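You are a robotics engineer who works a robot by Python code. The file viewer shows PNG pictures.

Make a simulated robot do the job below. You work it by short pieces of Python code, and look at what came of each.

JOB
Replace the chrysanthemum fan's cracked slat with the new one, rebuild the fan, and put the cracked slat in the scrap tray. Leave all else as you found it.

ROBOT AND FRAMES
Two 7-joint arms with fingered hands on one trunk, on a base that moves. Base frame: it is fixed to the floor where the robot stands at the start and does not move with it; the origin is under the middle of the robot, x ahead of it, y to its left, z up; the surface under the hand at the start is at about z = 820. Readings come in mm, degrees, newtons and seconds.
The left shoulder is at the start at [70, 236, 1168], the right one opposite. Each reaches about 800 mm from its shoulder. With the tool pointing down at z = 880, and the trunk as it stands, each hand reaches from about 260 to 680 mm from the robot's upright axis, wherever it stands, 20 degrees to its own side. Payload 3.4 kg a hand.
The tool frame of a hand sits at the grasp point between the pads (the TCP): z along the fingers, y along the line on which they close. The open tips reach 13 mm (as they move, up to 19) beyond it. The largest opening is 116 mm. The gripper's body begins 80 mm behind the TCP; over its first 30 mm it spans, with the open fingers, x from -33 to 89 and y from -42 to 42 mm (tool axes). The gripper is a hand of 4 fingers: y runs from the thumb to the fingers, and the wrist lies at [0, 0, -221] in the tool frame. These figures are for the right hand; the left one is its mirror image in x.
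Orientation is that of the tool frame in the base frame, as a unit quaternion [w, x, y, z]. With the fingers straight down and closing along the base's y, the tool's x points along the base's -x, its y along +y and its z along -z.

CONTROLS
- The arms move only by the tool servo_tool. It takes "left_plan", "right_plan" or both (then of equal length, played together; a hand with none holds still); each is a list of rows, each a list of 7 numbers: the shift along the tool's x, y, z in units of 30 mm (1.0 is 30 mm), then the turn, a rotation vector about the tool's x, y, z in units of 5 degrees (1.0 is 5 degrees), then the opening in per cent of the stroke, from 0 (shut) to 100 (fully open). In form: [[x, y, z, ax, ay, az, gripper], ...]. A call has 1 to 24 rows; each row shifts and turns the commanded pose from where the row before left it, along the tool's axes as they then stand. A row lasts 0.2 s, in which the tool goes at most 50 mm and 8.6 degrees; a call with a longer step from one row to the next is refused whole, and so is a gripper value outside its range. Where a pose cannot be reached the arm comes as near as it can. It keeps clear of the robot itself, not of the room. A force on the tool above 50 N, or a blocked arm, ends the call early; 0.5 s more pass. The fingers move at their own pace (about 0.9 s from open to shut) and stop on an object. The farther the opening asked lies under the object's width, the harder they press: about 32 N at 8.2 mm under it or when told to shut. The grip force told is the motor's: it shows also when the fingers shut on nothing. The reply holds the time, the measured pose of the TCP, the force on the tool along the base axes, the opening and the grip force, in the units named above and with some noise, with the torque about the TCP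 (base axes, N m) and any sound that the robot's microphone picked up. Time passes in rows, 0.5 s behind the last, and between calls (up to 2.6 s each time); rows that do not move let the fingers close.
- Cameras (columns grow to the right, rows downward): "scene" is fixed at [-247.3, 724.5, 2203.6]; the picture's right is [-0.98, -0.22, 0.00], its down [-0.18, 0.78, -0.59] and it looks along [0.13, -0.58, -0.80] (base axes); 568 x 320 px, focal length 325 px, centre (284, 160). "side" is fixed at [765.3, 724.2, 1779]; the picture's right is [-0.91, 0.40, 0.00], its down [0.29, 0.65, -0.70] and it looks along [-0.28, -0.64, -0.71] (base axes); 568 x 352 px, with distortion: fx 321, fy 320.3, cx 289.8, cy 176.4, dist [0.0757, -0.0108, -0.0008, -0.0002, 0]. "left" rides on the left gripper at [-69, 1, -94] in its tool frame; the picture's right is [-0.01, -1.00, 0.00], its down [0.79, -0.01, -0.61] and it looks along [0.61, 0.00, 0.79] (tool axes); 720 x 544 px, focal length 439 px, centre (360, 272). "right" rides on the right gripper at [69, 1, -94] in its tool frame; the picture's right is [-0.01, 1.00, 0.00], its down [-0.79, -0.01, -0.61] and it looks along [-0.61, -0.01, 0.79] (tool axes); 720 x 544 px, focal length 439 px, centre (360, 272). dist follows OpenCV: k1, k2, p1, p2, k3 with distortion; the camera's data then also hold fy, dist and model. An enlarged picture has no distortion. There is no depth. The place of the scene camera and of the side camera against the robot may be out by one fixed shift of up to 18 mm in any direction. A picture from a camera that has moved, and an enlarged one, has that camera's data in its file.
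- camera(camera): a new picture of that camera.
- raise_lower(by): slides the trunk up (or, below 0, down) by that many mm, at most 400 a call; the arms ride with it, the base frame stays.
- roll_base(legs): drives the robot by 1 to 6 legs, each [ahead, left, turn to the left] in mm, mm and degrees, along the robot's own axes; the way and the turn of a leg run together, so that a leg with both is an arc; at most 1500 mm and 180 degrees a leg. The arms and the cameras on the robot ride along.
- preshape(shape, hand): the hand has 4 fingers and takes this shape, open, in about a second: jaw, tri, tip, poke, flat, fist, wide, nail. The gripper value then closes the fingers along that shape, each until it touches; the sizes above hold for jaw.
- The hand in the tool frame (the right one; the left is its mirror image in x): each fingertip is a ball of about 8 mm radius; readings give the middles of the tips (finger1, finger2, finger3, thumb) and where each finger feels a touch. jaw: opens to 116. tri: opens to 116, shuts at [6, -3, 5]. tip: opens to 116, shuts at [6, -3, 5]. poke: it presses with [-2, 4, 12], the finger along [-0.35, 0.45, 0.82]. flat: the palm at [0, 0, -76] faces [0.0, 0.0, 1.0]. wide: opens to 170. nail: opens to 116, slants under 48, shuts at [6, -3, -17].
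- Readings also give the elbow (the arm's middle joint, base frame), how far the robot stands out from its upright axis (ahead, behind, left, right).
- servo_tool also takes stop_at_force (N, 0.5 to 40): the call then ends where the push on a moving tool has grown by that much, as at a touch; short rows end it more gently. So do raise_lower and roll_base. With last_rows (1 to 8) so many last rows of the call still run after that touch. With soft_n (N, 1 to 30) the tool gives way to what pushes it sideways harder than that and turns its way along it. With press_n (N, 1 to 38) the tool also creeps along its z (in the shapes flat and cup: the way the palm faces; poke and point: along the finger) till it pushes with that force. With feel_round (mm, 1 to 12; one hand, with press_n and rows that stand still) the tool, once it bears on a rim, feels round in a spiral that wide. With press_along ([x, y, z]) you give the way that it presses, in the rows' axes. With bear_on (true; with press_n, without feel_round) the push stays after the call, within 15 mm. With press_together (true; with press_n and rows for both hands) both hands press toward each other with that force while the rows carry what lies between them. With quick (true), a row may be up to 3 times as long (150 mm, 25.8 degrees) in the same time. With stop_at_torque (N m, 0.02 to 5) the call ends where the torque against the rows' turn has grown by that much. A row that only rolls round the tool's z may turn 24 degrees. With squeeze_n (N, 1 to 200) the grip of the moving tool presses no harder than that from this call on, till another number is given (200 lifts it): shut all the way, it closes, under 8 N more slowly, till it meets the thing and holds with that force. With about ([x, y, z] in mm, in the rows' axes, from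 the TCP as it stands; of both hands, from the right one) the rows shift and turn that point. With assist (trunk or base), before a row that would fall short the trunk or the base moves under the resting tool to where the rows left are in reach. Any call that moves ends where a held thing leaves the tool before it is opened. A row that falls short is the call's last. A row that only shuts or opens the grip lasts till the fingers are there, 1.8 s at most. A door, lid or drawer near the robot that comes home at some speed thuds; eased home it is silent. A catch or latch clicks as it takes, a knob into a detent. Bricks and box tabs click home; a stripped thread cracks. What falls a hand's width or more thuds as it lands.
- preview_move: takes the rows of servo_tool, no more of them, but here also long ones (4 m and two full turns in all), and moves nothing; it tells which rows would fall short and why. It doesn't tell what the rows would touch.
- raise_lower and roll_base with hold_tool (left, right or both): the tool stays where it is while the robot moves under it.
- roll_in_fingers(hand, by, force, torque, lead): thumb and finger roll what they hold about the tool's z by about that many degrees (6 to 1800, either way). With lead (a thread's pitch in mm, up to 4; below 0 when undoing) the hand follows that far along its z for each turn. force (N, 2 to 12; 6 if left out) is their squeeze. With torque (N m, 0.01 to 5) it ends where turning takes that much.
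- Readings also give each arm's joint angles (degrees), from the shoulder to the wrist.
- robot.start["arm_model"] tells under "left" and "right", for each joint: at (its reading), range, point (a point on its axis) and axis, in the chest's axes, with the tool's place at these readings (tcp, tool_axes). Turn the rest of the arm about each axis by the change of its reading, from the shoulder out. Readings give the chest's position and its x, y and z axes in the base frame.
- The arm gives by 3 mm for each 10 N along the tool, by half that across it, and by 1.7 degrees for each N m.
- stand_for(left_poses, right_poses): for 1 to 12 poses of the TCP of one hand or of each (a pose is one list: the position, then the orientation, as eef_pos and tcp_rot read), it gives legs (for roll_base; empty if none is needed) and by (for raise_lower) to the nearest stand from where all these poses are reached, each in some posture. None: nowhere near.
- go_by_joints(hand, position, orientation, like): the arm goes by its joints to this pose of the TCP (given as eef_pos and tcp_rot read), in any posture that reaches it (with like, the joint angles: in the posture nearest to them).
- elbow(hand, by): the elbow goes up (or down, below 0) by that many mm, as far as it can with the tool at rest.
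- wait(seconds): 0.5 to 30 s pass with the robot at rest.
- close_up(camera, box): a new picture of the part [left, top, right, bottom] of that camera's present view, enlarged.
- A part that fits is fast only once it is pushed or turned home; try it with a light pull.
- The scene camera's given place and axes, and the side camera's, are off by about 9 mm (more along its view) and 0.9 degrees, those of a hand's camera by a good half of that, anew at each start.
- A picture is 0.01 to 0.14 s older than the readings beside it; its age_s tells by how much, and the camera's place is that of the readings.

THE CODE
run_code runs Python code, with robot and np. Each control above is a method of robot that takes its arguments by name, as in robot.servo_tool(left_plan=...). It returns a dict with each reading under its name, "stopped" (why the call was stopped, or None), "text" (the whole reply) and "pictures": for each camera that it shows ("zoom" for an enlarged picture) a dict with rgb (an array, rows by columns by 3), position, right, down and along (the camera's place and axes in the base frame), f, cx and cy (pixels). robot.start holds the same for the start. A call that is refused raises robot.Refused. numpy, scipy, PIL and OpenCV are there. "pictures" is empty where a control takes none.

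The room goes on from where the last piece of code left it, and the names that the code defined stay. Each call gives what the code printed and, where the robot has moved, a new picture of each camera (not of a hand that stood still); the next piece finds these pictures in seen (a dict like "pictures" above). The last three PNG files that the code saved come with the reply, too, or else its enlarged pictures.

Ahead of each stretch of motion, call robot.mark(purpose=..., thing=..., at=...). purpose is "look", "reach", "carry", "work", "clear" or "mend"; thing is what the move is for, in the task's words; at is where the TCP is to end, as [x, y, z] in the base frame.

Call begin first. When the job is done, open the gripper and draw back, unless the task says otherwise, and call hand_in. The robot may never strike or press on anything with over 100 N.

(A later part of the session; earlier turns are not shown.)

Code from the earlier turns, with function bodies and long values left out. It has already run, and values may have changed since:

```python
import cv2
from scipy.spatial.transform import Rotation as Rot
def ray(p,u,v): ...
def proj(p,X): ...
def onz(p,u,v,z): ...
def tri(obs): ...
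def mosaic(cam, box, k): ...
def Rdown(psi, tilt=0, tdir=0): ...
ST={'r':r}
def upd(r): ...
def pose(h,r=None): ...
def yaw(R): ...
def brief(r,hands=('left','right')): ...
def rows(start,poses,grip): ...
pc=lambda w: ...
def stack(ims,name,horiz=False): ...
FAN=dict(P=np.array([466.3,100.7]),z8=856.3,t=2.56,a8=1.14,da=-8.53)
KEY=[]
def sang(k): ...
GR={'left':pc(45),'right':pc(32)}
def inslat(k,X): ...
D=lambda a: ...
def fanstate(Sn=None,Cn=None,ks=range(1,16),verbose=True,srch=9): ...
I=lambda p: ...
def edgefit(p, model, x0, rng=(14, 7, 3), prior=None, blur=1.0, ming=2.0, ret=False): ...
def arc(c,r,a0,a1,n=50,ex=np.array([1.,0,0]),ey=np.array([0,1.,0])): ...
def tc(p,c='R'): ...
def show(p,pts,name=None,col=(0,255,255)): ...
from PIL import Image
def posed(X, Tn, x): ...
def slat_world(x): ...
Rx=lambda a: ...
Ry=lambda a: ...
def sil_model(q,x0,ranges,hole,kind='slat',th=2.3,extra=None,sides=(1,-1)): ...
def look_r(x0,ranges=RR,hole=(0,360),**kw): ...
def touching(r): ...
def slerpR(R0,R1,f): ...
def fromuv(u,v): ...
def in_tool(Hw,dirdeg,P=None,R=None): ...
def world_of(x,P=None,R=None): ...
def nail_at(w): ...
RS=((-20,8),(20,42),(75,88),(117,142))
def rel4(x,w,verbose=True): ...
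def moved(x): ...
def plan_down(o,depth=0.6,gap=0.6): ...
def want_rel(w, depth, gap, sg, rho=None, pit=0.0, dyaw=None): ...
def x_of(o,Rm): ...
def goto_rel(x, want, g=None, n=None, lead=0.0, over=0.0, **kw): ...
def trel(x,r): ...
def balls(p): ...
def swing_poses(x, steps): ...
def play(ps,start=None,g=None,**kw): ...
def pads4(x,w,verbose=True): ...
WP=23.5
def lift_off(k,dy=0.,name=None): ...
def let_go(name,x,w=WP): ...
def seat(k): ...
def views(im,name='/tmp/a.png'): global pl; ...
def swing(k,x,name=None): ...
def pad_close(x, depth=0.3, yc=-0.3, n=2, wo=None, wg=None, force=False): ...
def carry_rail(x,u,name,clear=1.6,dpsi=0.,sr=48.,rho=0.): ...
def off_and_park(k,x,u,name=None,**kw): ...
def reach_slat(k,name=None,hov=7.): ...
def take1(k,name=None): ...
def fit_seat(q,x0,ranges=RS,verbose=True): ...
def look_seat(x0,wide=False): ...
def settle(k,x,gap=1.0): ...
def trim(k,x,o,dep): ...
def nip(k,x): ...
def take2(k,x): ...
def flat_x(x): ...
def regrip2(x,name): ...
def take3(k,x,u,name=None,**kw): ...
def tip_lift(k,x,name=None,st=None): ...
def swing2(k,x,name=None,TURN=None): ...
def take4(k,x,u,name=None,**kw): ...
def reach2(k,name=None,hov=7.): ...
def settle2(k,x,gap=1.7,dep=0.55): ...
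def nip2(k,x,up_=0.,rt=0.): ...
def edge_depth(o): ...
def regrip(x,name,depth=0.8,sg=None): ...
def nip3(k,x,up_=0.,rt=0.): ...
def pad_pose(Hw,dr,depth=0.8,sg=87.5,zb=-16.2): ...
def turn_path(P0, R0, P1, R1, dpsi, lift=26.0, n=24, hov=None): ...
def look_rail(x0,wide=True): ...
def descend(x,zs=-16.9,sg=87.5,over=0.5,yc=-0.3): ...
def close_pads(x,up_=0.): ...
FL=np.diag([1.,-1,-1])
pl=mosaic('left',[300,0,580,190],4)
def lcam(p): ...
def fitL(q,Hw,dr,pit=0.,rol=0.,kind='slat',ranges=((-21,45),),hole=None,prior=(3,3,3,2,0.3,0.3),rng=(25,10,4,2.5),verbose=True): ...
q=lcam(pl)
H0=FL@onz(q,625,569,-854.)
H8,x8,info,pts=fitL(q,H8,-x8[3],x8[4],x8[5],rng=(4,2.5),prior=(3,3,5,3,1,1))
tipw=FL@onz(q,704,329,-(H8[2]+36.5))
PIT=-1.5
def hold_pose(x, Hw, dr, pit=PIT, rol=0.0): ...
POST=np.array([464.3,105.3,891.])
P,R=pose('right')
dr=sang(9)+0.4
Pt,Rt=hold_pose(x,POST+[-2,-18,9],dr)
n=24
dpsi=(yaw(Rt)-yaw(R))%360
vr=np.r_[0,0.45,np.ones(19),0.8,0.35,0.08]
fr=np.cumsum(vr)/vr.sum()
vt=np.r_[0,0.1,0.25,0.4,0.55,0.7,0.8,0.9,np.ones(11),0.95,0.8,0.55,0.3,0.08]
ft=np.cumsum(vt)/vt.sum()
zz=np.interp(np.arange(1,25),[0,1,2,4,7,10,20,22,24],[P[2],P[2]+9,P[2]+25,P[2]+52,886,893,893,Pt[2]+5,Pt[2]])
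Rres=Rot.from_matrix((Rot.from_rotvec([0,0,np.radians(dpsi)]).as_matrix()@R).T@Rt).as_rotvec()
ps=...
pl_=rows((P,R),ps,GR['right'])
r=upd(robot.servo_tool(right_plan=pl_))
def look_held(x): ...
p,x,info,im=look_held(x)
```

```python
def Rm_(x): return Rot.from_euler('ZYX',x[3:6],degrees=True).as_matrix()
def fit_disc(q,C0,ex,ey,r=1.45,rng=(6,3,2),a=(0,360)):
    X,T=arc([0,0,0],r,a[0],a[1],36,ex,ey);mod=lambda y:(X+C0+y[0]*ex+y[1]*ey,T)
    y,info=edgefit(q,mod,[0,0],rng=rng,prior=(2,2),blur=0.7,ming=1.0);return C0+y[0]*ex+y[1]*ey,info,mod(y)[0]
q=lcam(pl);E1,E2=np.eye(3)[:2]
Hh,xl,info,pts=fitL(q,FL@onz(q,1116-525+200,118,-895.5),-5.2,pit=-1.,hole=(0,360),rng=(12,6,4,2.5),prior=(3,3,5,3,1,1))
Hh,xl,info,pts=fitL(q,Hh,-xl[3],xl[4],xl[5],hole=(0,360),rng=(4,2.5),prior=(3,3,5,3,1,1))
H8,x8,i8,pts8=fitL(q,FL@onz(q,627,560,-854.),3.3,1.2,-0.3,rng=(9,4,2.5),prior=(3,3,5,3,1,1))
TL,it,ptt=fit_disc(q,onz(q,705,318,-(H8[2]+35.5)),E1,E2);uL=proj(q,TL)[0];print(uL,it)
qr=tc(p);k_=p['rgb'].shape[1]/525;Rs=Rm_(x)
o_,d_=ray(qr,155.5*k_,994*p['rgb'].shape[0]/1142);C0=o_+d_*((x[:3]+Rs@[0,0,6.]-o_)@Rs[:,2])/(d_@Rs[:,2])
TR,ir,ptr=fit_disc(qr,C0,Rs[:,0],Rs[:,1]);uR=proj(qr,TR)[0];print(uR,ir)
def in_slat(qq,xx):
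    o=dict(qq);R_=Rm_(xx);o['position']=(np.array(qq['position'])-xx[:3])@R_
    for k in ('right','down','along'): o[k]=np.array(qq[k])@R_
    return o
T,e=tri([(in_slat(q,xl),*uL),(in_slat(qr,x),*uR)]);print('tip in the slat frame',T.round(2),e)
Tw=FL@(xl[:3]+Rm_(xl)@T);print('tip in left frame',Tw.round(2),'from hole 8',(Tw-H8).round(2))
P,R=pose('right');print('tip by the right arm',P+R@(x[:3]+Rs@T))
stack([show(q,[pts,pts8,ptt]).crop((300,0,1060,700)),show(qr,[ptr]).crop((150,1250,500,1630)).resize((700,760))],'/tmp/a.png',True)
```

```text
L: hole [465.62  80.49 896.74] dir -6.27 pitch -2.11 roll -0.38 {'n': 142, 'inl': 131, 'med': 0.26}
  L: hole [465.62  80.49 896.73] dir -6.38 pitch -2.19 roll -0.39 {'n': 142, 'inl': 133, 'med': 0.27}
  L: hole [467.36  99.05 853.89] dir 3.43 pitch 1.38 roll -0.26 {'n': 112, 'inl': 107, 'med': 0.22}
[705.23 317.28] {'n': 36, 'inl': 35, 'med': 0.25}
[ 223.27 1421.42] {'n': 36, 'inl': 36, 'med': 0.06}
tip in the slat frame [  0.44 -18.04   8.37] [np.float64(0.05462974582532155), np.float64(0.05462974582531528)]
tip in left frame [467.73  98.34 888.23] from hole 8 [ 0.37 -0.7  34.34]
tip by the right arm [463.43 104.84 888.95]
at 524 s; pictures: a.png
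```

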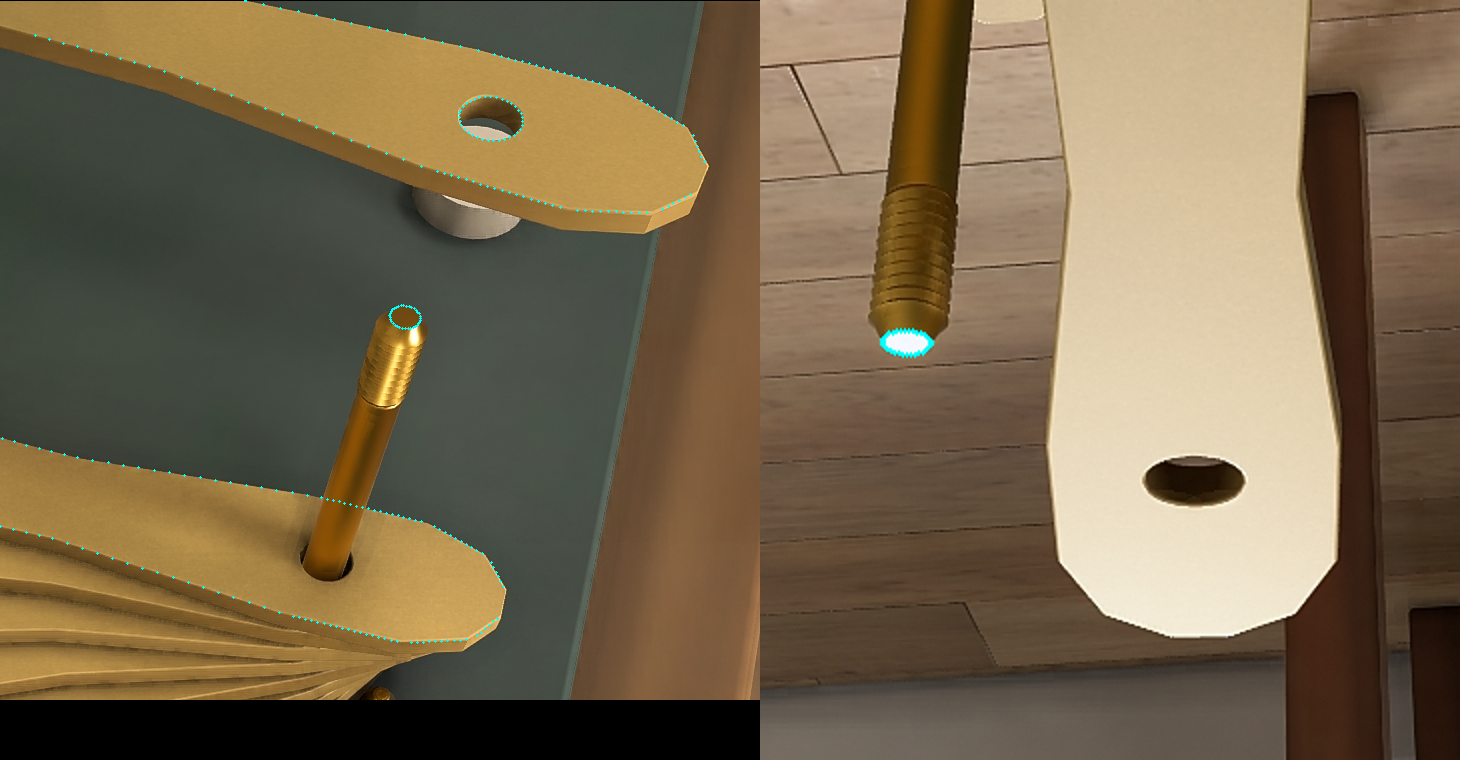

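```python
REFL=dict(rgb=np.array(pl['rgb']),tip=TL.copy());TIPL=FL@Tw;REFL['u']=proj(q,TIPL)[0];REFL['ring']=proj(q,TIPL+[0,0,11.])[0];print(REFL['u'],REFL['ring'])
def shift_px(a,b,c,hw=(26,22),sr=24):
    u,v=int(c[0]),int(c[1]);T_=cv2.GaussianBlur(np.asarray(a,np.float32),(0,0),1.0)[v-hw[1]:v+hw[1],u-hw[0]:u+hw[0]]
    B=cv2.GaussianBlur(np.asarray(b,np.float32),(0,0),1.0)[v-hw[1]-sr:v+hw[1]+sr,u-hw[0]-sr:u+hw[0]+sr]
    m=cv2.matchTemplate(B,T_,cv2.TM_CCOEFF_NORMED);j,i=np.unravel_index(np.argmax(m),m.shape);j=np.clip(j,1,m.shape[0]-2);i=np.clip(i,1,m.shape[1]-2)
    f=lambda a_,b_,c_:0.5*(a_-c_)/(a_-2*b_+c_)
    return np.array([i-sr+f(*m[j,i-1:i+2]),j-sr+f(*m[j-1:j+2,i])]),float(m[j,i])
def tip_now(pl,see=False):
    q=lcam(pl)
    if see: s,c=shift_px(REFL['rgb'],pl['rgb'],REFL['u']+[0,8],(24,20))
    else: s,c=shift_px(REFL['rgb'],pl['rgb'],REFL['ring']+[0,6],(28,18))
    return onz(q,*(REFL['u']+s),TIPL[2]),s,c
def over_post(x,guess,kind='slat',see=False):
    # hole of the held part against the post's tip, by the left camera; gives the wanted shift in the base frame
    global pl
    pl=mosaic('left',[300,0,580,190],4);q=lcam(pl);T,s,c=tip_now(pl,see)
    P,R=pose('right');Rw=R@Rm_(x);e=Rot.from_matrix(FL@Rw).as_euler('ZYX',degrees=True);best=None
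    for o in ([0,0,0],[1.5,0,0],[-1.5,0,0],[0,1.5,0],[0,-1.5,0],[0,3,0],[0,-3,0],[3,0,0],[-3,0,0],[2.5,2.5,0],[-2.5,2.5,0],[2.5,-2.5,0],[-2.5,-2.5,0]):
        a=fitL(q,FL@T+guess+o,-e[0],e[1],e[2],kind=kind,hole=(0,360),rng=(12,6,4,2.5),prior=(3,3,4,1,0.5,0.7),verbose=False)
        if best is None or a[2]['inl']>best[2]['inl']: best=a
        if a[2]['inl']>0.88*a[2]['n']: break
    Hh,xl,info,pts=fitL(q,best[0],-e[0],e[1],e[2],kind=kind,hole=(0,360),rng=(4,2.5),prior=(3,3,4,1,0.3,0.5))
    d=FL@T-Hh;print('  tip shift px',s.round(1),'match %.2f'%c,'| tip minus hole',d.round(2))
    return d,info,show(q,[pts,arc(T,1.45,0,360,20)[0]])
def shift_w(d,dyaw=0.,x=None,n=None,dpit=0.,drol=0.,prof=None,**kw):
    # shift the held part's hole by d (base axes), turning about the hole
    P,R=pose('right');Hw=P+R@x[:3];Rw=R@Rm_(x)
    dR=Rot.from_rotvec(np.radians(np.array([0,0,dyaw])+Rw[:,1]*dpit+Rw[:,0]*drol)).as_matrix()
    if prof is None:
        n=n or int(np.clip(np.ceil(np.linalg.norm(d)/6)+1,1,8));v=np.sin(np.pi*(np.arange(n)+0.7)/(n+0.6));prof=np.cumsum(v)/v.sum()
    ps=[]
    for f in prof:
        Rf=slerpR(np.eye(3),dR,f)@R;ps.append((Hw+np.asarray(d)*f-Rf@x[:3],Rf))
    return upd(robot.servo_tool(right_plan=rows((P,R),ps,GR['right']),**kw))
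d=Tw-Hh+[0,0,4.3];print(d)
r=shift_w(d,0.,x,n=4)
d,info,iml=over_post(x,np.array([0,0,4.3]));p,x,inf2,im=look_held(x);stack([im.resize((525,1142)),iml.crop((300,0,1060,700))],'/tmp/a.png',True)
```

```text
[704.8  317.75] [676.73 403.11]
[ 2.11 17.86 -4.2 ]
  L: hole [469.05 101.78 897.09] dir -7.45 pitch -3.90 roll -3.98 {'n': 117, 'inl': 103, 'med': 0.48}
  tip shift px [-0.3 -1.5] match 0.99 | tip minus hole [-1.25 -3.61 -8.85]
  hole [-89.52  -0.14 -20.86] yaw 0.04 pitch -2.06 roll 2.1 | at grip y -0.07 z -17.65 {'n': 182, 'inl': 176, 'med': 0.35}
  world: hole [464.33 103.74 893.84] dir -6.5 tilt [-3.33 -2.21]
at 525 s; pictures: scene, right, side, a.png
```

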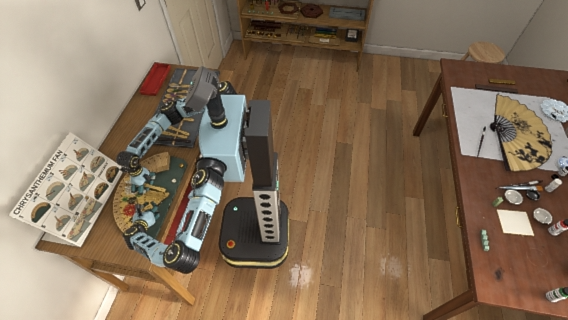

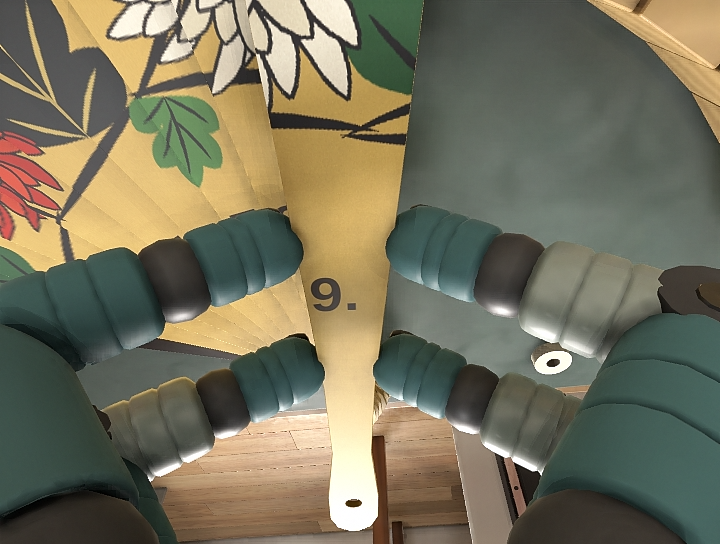

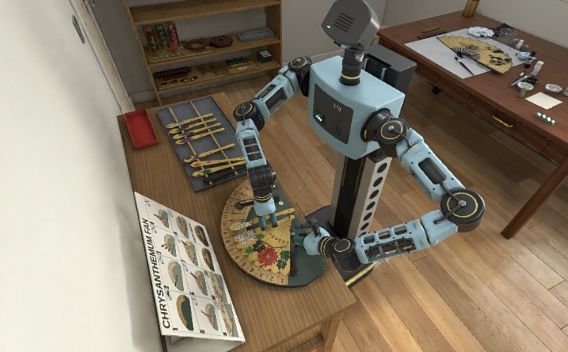

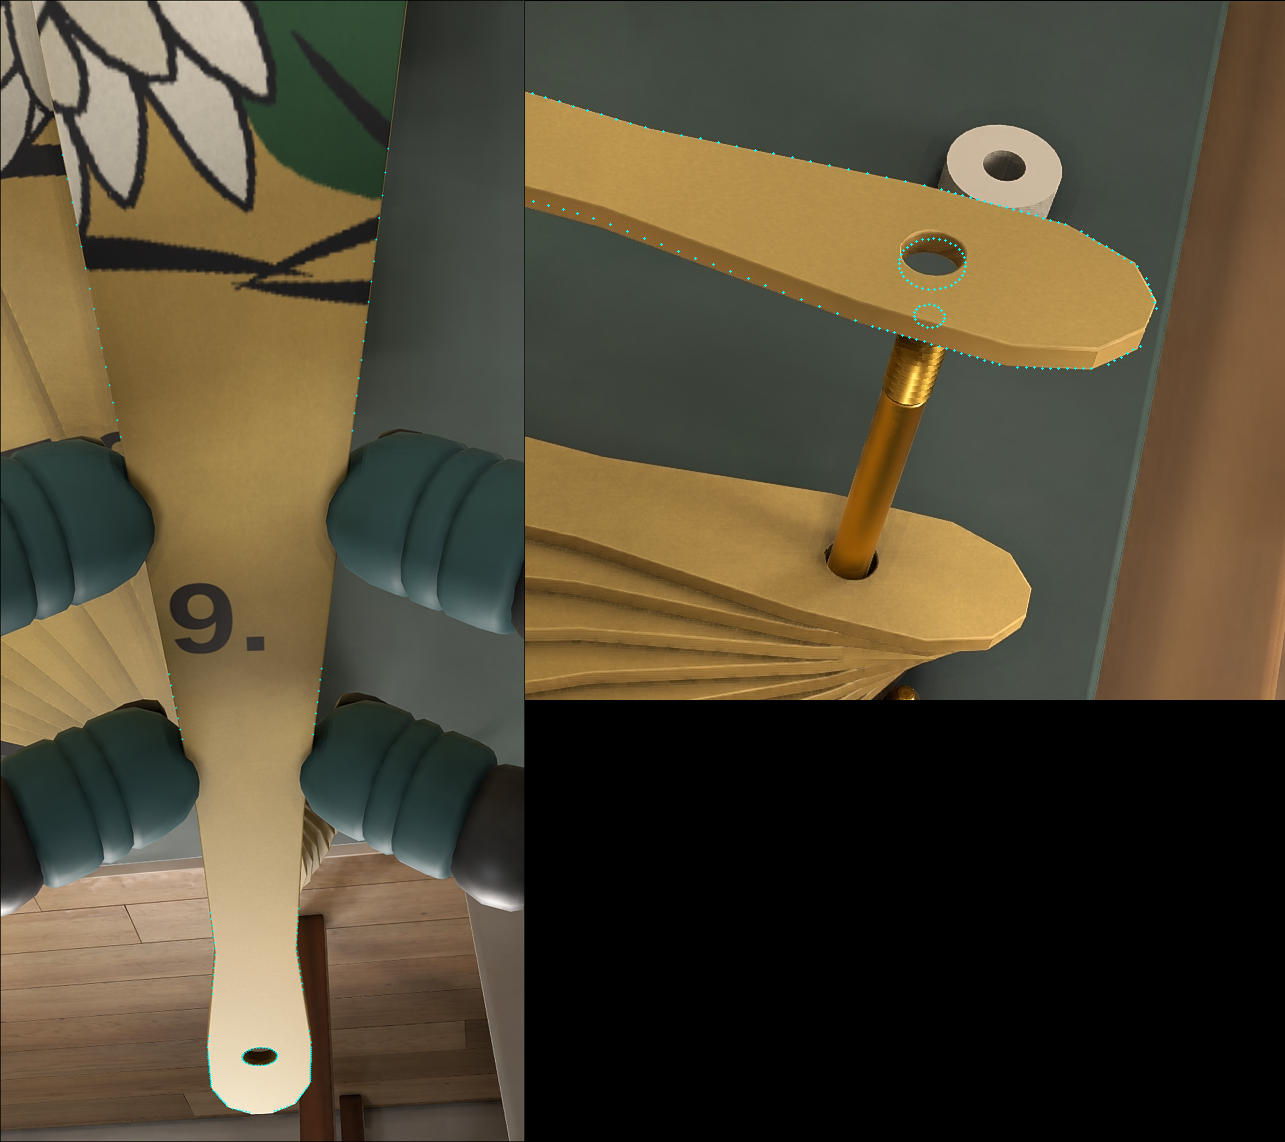

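```python
brief(ST['r'],('right',))
def fitL2(q,Hw,e,kind='slat',th=2.3,ranges=((-21,45),),prior=(3,3,4,1,0.5,0.7),rng=(12,6,4,2.5),hole=(0,360)):
    x0=np.r_[FL@Hw,e];X,Tn=sil_model(q,x0,ranges,hole,kind,th=th);mod=lambda x:posed(X,Tn,x)
    x,info=edgefit(q,mod,x0,rng=rng,prior=prior);return FL@x[:3],x,info,mod(x)[0]
def over_post(x,guess,kind='slat',see=False,th=2.3,new=True,hole=(0,360)):
    global pl
    if new: pl=mosaic('left',[300,0,580,190],4)
    q=lcam(pl);T,s,c=tip_now(pl,see)
    P,R=pose('right');Rw=R@Rm_(x);e=Rot.from_matrix(FL@Rw).as_euler('ZYX',degrees=True);best=None
    for o in ([0,0,0],[0,1.5,0],[0,-1.5,0],[1.5,0,0],[-1.5,0,0],[0,3,0],[0,-3,0],[3,0,0],[-3,0,0],[2.5,2.5,0],[-2.5,2.5,0],[2.5,-2.5,0],[-2.5,-2.5,0]):
        a=fitL2(q,FL@T+guess+o,e,kind,th,hole=hole)
        if best is None or a[2]['inl']>best[2]['inl']: best=a
        if a[2]['inl']>0.9*a[2]['n'] and a[2]['med']<0.33: break
    Hh,xl,info,pts=fitL2(q,best[0],e,kind,th,rng=(4,2.5),prior=(3,3,4,1,0.3,0.5),hole=hole)
    d=FL@T-Hh;print('  L: hole',Hh.round(2),'dir %.2f pitch %.2f roll %.2f'%(-xl[3],xl[4],xl[5]),info);print('  tip shift px',s.round(1),'match %.2f'%c,'| tip minus hole',d.round(2))
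    return d,info,show(q,[pts,arc(T,1.45,0,360,20)[0]])
d,info,iml=over_post(x,np.array([0,0,4.3]));iml.crop((300,0,1060,700)).resize((1520,1400),Image.BICUBIC).save('/tmp/a.png')
```

```text
t 525.0 stopped None
  right [552.8  93.7 871. ] yaw -6.42 z [-0.022, 0.005, -1.0] F [0.0, -0.4, 0.1] T [-0.03, 0.01, 0.04] w 17.4 g 5.6
    tips [[19.1, 16.2, -17.2], [-19.2, 13.7, -19.1], [-19.6, -13.6, -20.2], [19.3, -16.1, -17.1]] q [71.9, -3.0, -81.1, 70.9, -109.1, 92.8, -1.5]
  | right_touch: [[19.2, 9.9, -16.5], [-17.8, 8.1, -18.7], [-17.9, -7.7, -19.2], [18.5, -11.4, -17.4]]
  | right joints allow a turn about the tool's z of: [180.0, -170.0]
  L: hole [469.22  97.66 894.7 ] dir -6.08 pitch -3.30 roll 2.42 {'n': 154, 'inl': 146, 'med': 0.32}
  tip shift px [-0.3 -1.5] match 0.99 | tip minus hole [-1.42  0.51 -6.47]
at 525 s; pictures: a.png
```

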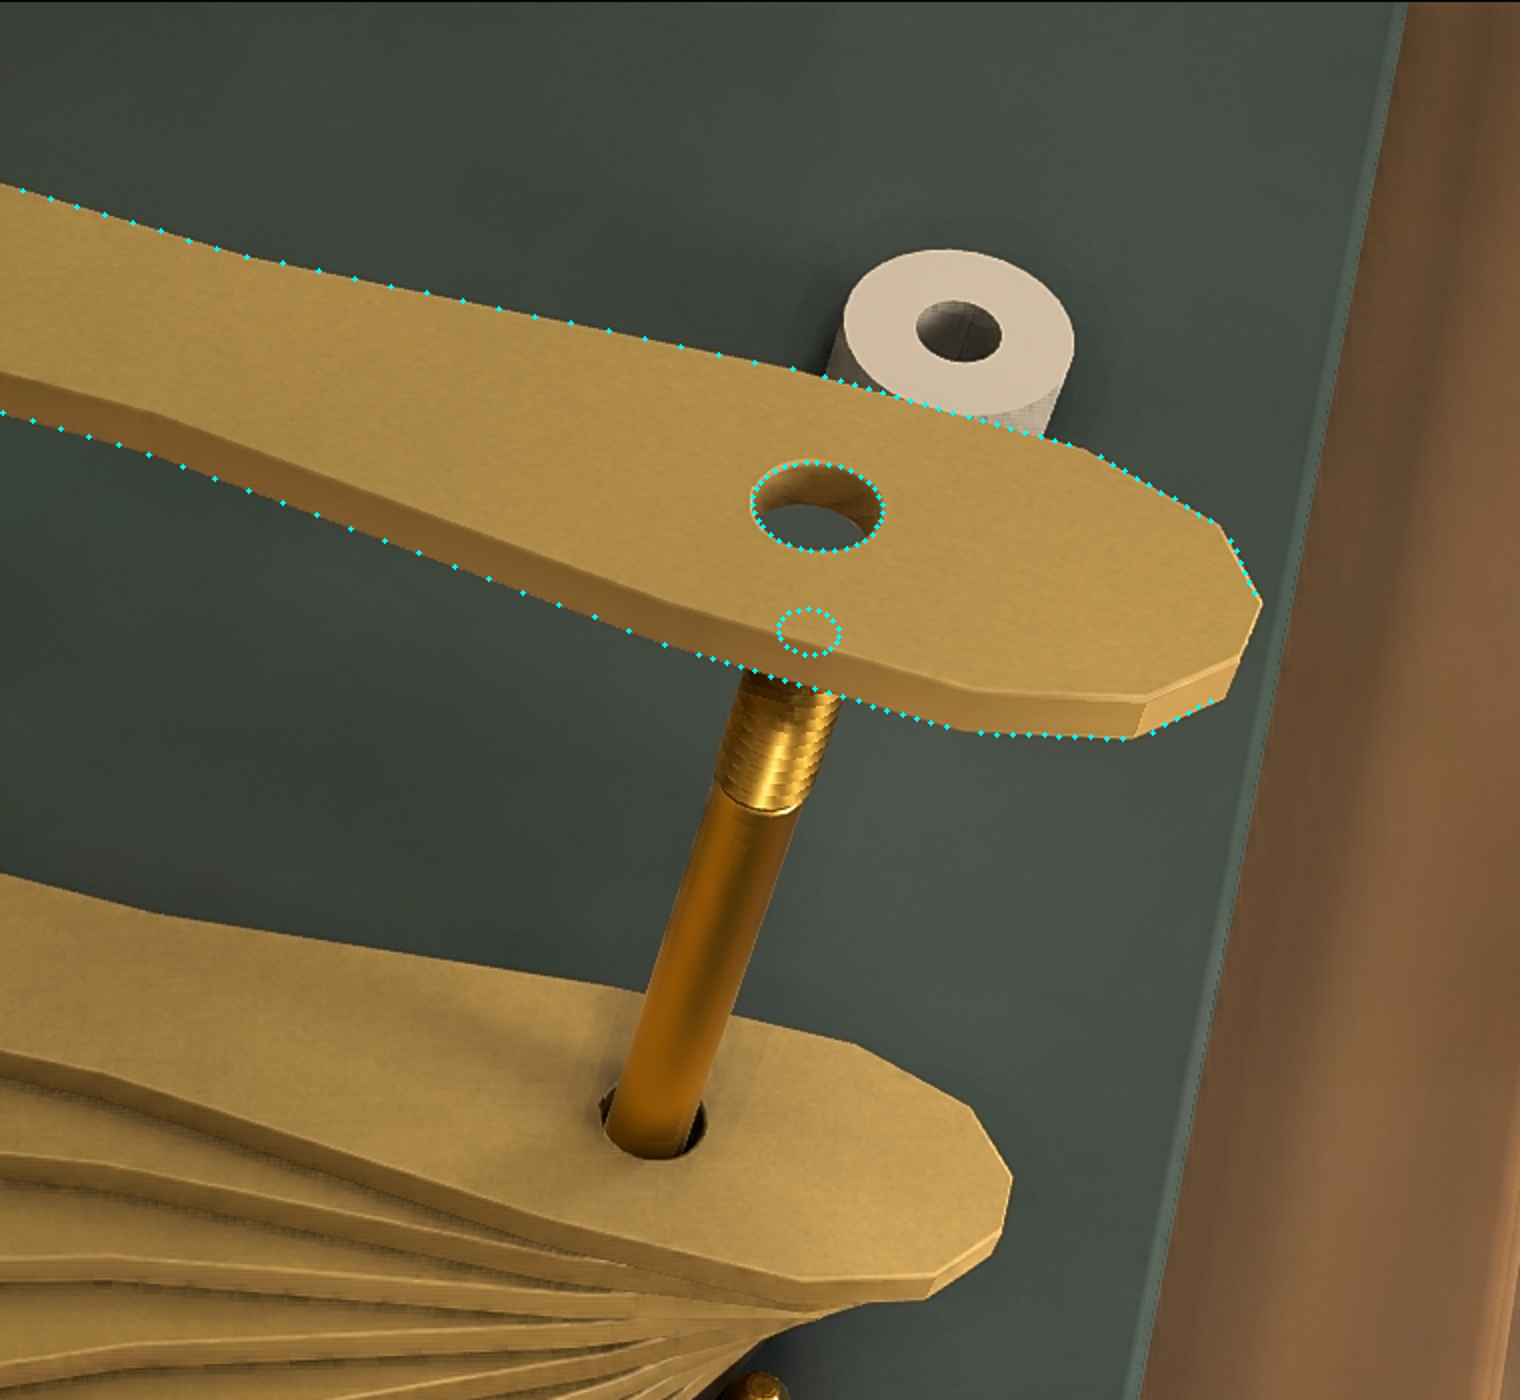

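```python
def thread_move(x,d,dyaw=0.,dpit=0.,drol=0.,dz=(0.1,0.3,0.65,1.),lat=(0.7,1,1,1),**kw):
    P,R=pose('right');Hw=P+R@x[:3];Rw=R@Rm_(x)
    dR=Rot.from_rotvec(np.radians(np.array([0,0,dyaw])+Rw[:,1]*dpit+Rw[:,0]*drol)).as_matrix();ps=[]
    for fz,fl_ in zip(dz,lat):
        Rf=slerpR(np.eye(3),dR,fl_)@R;ps.append((Hw+np.array([d[0]*fl_,d[1]*fl_,d[2]*fz])-Rf@x[:3],Rf))
    return upd(robot.servo_tool(right_plan=rows((P,R),ps,GR['right']),**kw))
def tilt_of(x):
    P,R=pose('right');Rw=R@Rm_(x);return yaw(Rw),np.degrees(np.arcsin(Rw[2,0])),-np.degrees(np.arcsin(Rw[2,1]))
print(tilt_of(x))
r=thread_move(x,[-1.35,0.7,-4.6],0.,1.3,-2.2)
p,x,inf2,im=look_held(x);d,info,iml=over_post(x,np.array([0,0,1.9]));print(r['stopped'],r['right_wrist_force'],r['right_fingertips']);stack([im.resize((525,1142)),iml.crop((300,0,1060,700))],'/tmp/a.png',True)
```

```text
(np.float64(-6.460402595778375), np.float64(-3.3275966820534277), np.float64(2.209442752845436))
  hole [-89.81  -0.53 -19.49] yaw 0.17 pitch -1.32 roll 1.0 | at grip y -0.27 z -17.42 {'n': 181, 'inl': 170, 'med': 0.34}
  world: hole [462.97 105.07 891.22] dir -6.6 tilt [-1.55  1.07]
  L: hole [468.14  99.39 889.81] dir -6.29 pitch -1.51 roll -0.74 {'n': 154, 'inl': 147, 'med': 0.34}
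  tip shift px [ 1.2 -0.9] match 0.66 | tip minus hole [-0.49 -1.2  -1.58]
None [-0.5, -0.1, 1.3] [[19.1, 16.2, -17.2], [-19.2, 13.7, -19.1], [-18.9, -14.0, -18.4], [18.7, -16.7, -18.1]]
at 526 s; pictures: scene, side, a.png
```

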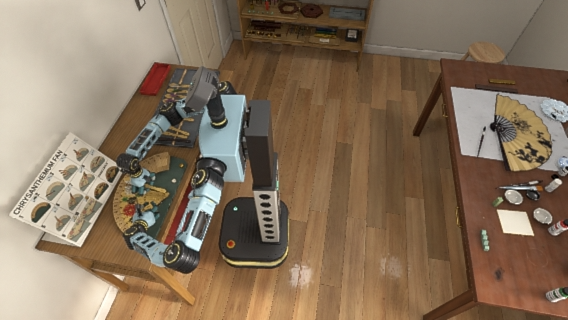

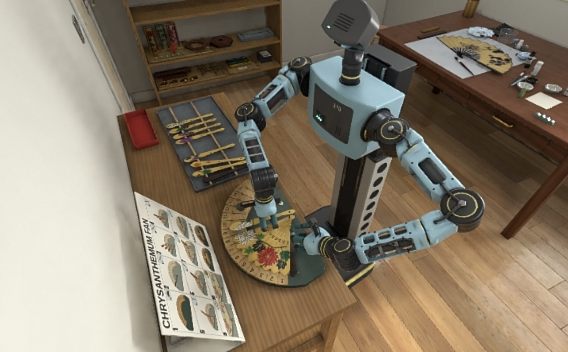

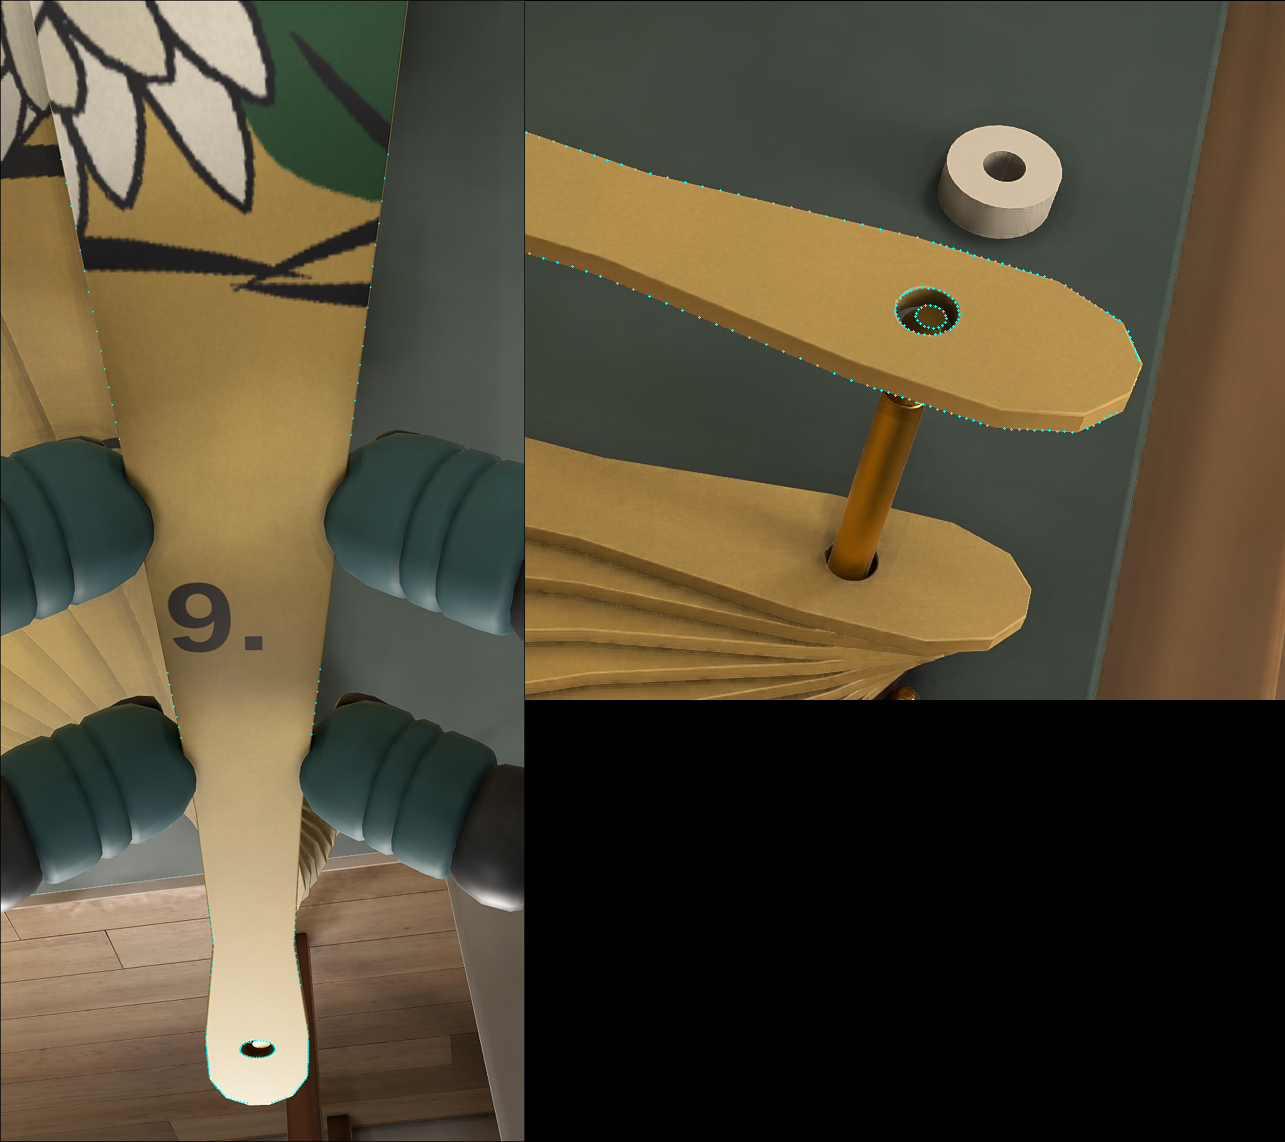

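```python
r=thread_move(x,[-0.45,-0.7,-22.0],0.,0.,0.,dz=(0.04,0.13,0.3,0.52,0.74,0.9,0.98,1.),lat=(0.9,1,1,1,1,1,1,1))
p,x,inf2,im=look_held(x);print(r['stopped'],r['right_wrist_force'],r['right_touch']);views(im)
def tipview(k,name='/tmp/b.png'):
    Hw,dr=seat(k);X=Hw+195*D(dr);ims=[]
    for cam,c in (('side','S'),('scene','C')):
        pp=seen[cam] if cam in seen else robot.camera(camera=cam)['pictures'][cam];u=proj(pp,X)[0]
        w=40;h=w*(352 if cam=='side' else 320)/568
        ims.append(I(robot.close_up(camera=cam,box=[u[0]-w/2,u[1]-h/2,u[0]+w/2,u[1]+h/2])['pictures']['zoom']))
    stack(ims,name,True)
tipview(9)
```

```text
hole [-89.92  -0.67 -19.23] yaw 0.29 pitch -1.09 roll 1.4 | at grip y -0.22 z -17.52 {'n': 175, 'inl': 158, 'med': 0.28}
  world: hole [462.17 105.32 867.45] dir -6.8 tilt [-1.31  0.71]
None [-0.4, -0.9, 0.5] [[18.9, 10.5, -17.8], [-18.2, 6.7, -19.8], [-17.8, -8.3, -19.3], [20.4, -11.2, -15.7]]
at 528 s; pictures: scene, right, side, a.png, b.png
```

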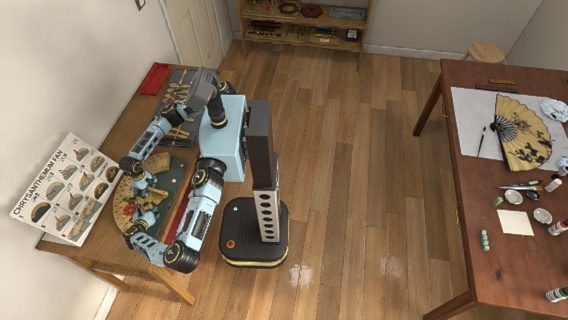

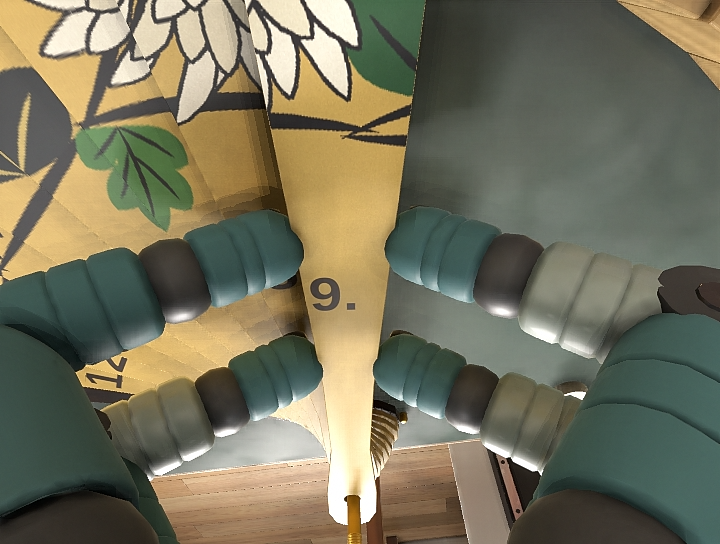

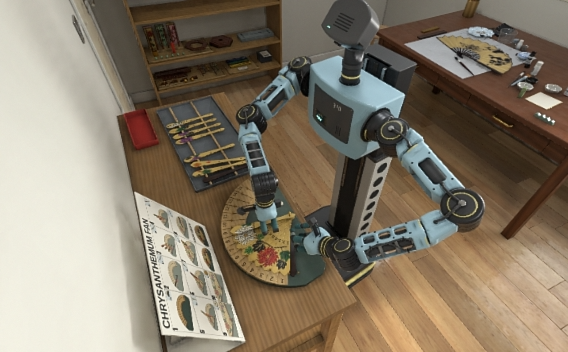

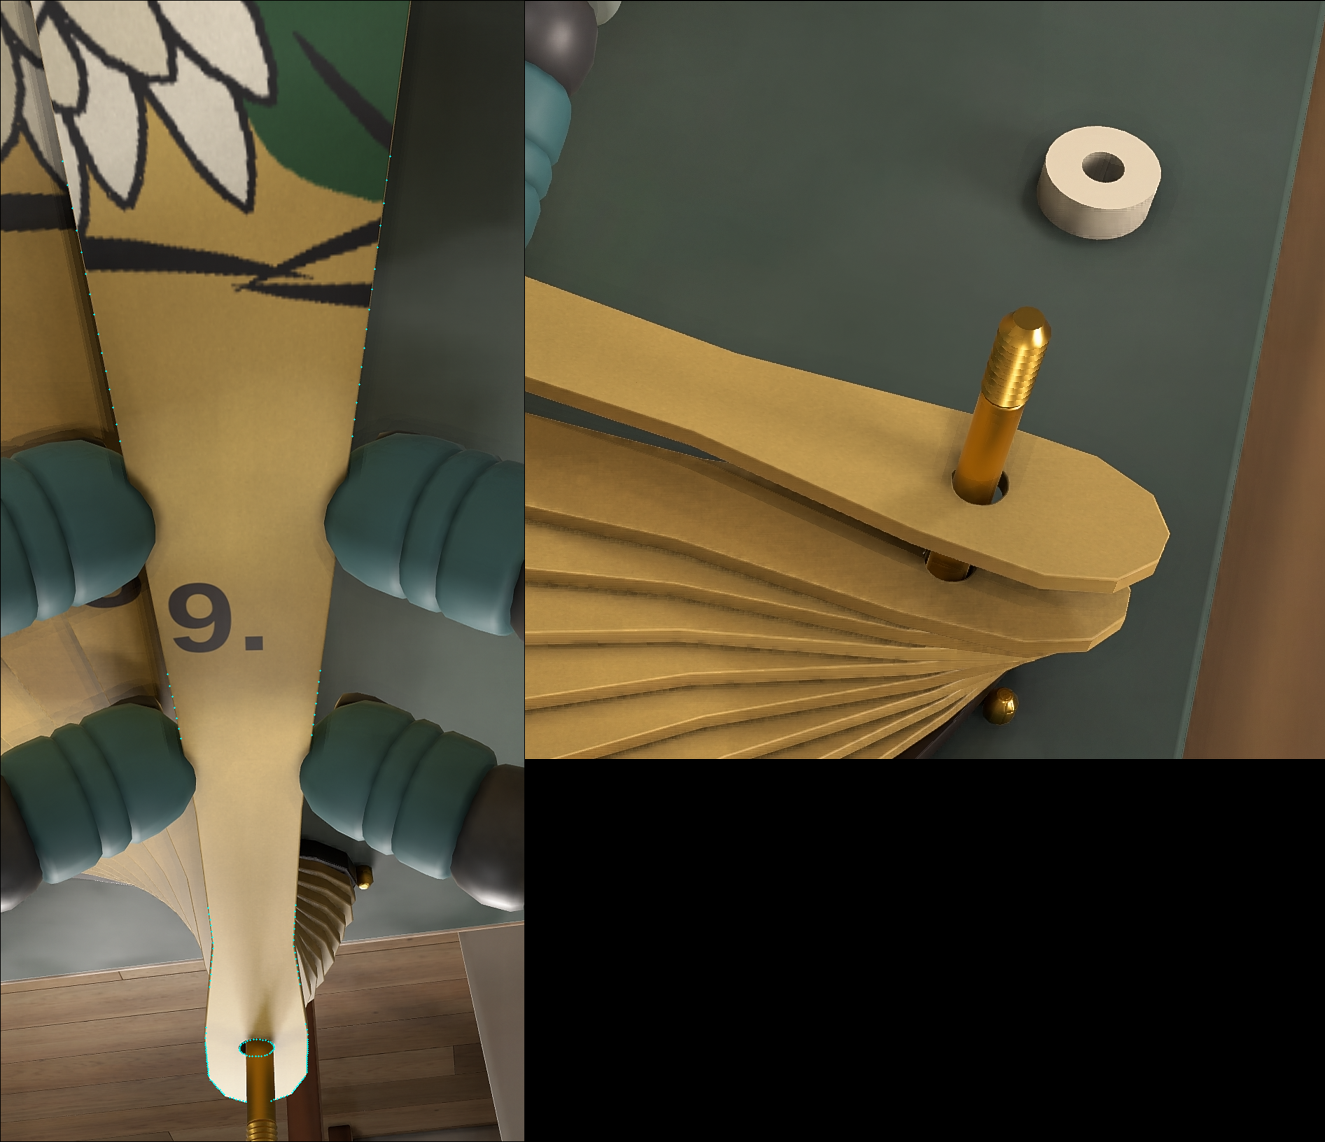

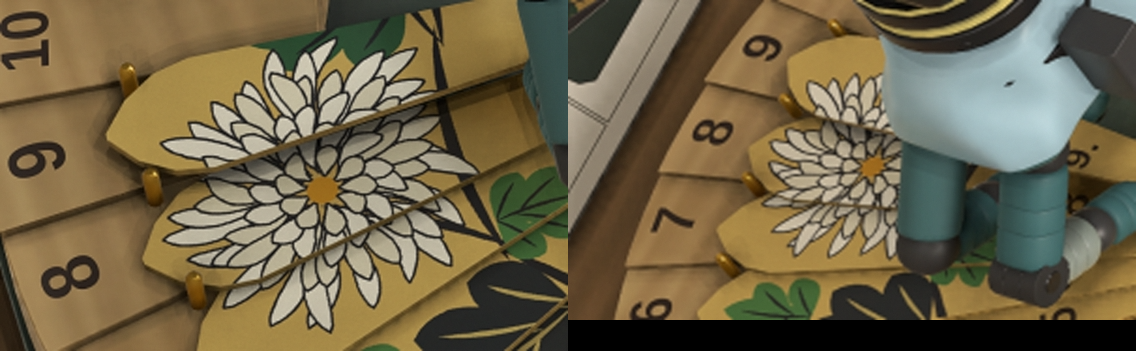

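```python
st,Sn,Cn=fanstate(ks=(8,9),srch=14)
print([ (K['k'],inslat(K['k'],K['X']).round(0).tolist(),K['half']) for K in KEY if K['k'] in (9,10) and not K['jig']])
print(FAN)
```

```text
8 s157:(-0.9,1.4,0.3) s168:(-1.0,1.4,0.0) s178:(-1.0,1.4,-0.0) s187:(-1.0,1.6,-0.0)
9 
[(9, [87.0, 2.0, 0.0], 5), (9, [128.0, 1.0, 0.0], 7), (9, [138.0, 1.0, 0.0], 7), (9, [148.0, 1.0, 0.0], 7), (9, [158.0, 1.0, 0.0], 7), (9, [168.0, 1.0, 0.0], 7), (9, [178.0, 1.0, 0.0], 7), (9, [188.0, 0.0, 0.0], 7), (10, [87.0, 2.0, 0.0], 5), (10, [128.0, 1.0, 0.0], 7), (10, [138.0, 1.0, 0.0], 7), (10, [148.0, 1.0, 0.0], 7), (10, [168.0, 1.0, 0.0], 7), (10, [178.0, 1.0, 0.0], 7)]
{'P': array([468.08, 103.55]), 'z8': np.float64(858.1894055630904), 't': 2.4, 'a8': 1.57, 'da': -8.5}
at 528 s; pictures: 2457_zoom.png, 2458_zoom.png, 2459_zoom.png
```

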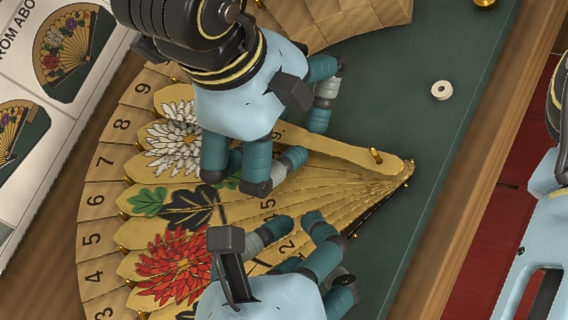

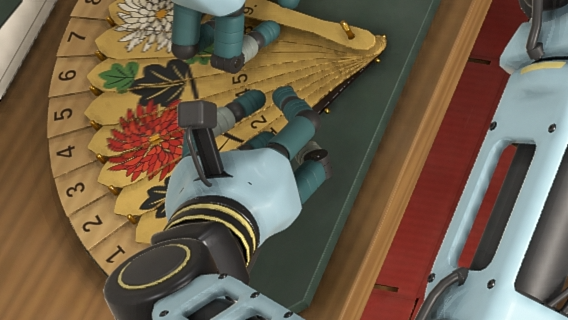

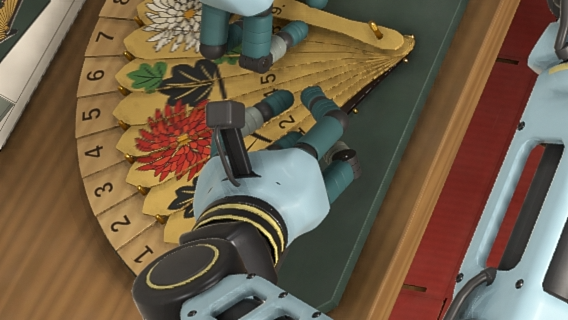

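```python
def release(k,name,x):
    P,R=pose('right');robot.mark(purpose='clear',thing=name,at=(P+[0,0,0.5]).tolist())
    r=upd(robot.servo_tool(right_plan=[[0]*6+[pc(WP)]]));GR['right']=pc(WP)
    Hw,dr=world_of(x);p,x,g,info,im=look_r(in_tool(np.r_[Hw[:2],seat(k)[0][2]-0.5],dr),ranges=RS,hole=(0,360),ys=(0,-1,1),zs=(0,1.5,-1.5),prior=(3,3,3,2,1.0,2.0));slat_world(x)
    print('  ',r['stopped'],touching(r),r.get('right_mean force'));return r,x,im
r,x,im=release(9,'new slat',x);views(im);tipview(9)
```

```text
hole [-89.74   0.05  -8.58] yaw 0.25 pitch 0.26 roll 1.8 | at grip y 0.45 z -8.98 {'n': 179, 'inl': 157, 'med': 0.43}
  world: hole [461.98 104.3  856.73] dir -6.7 tilt [0.04 0.28]
   None [3] [0.11, -0.69, 1.69]
at 529 s; pictures: scene, right, side, a.png, b.png
```

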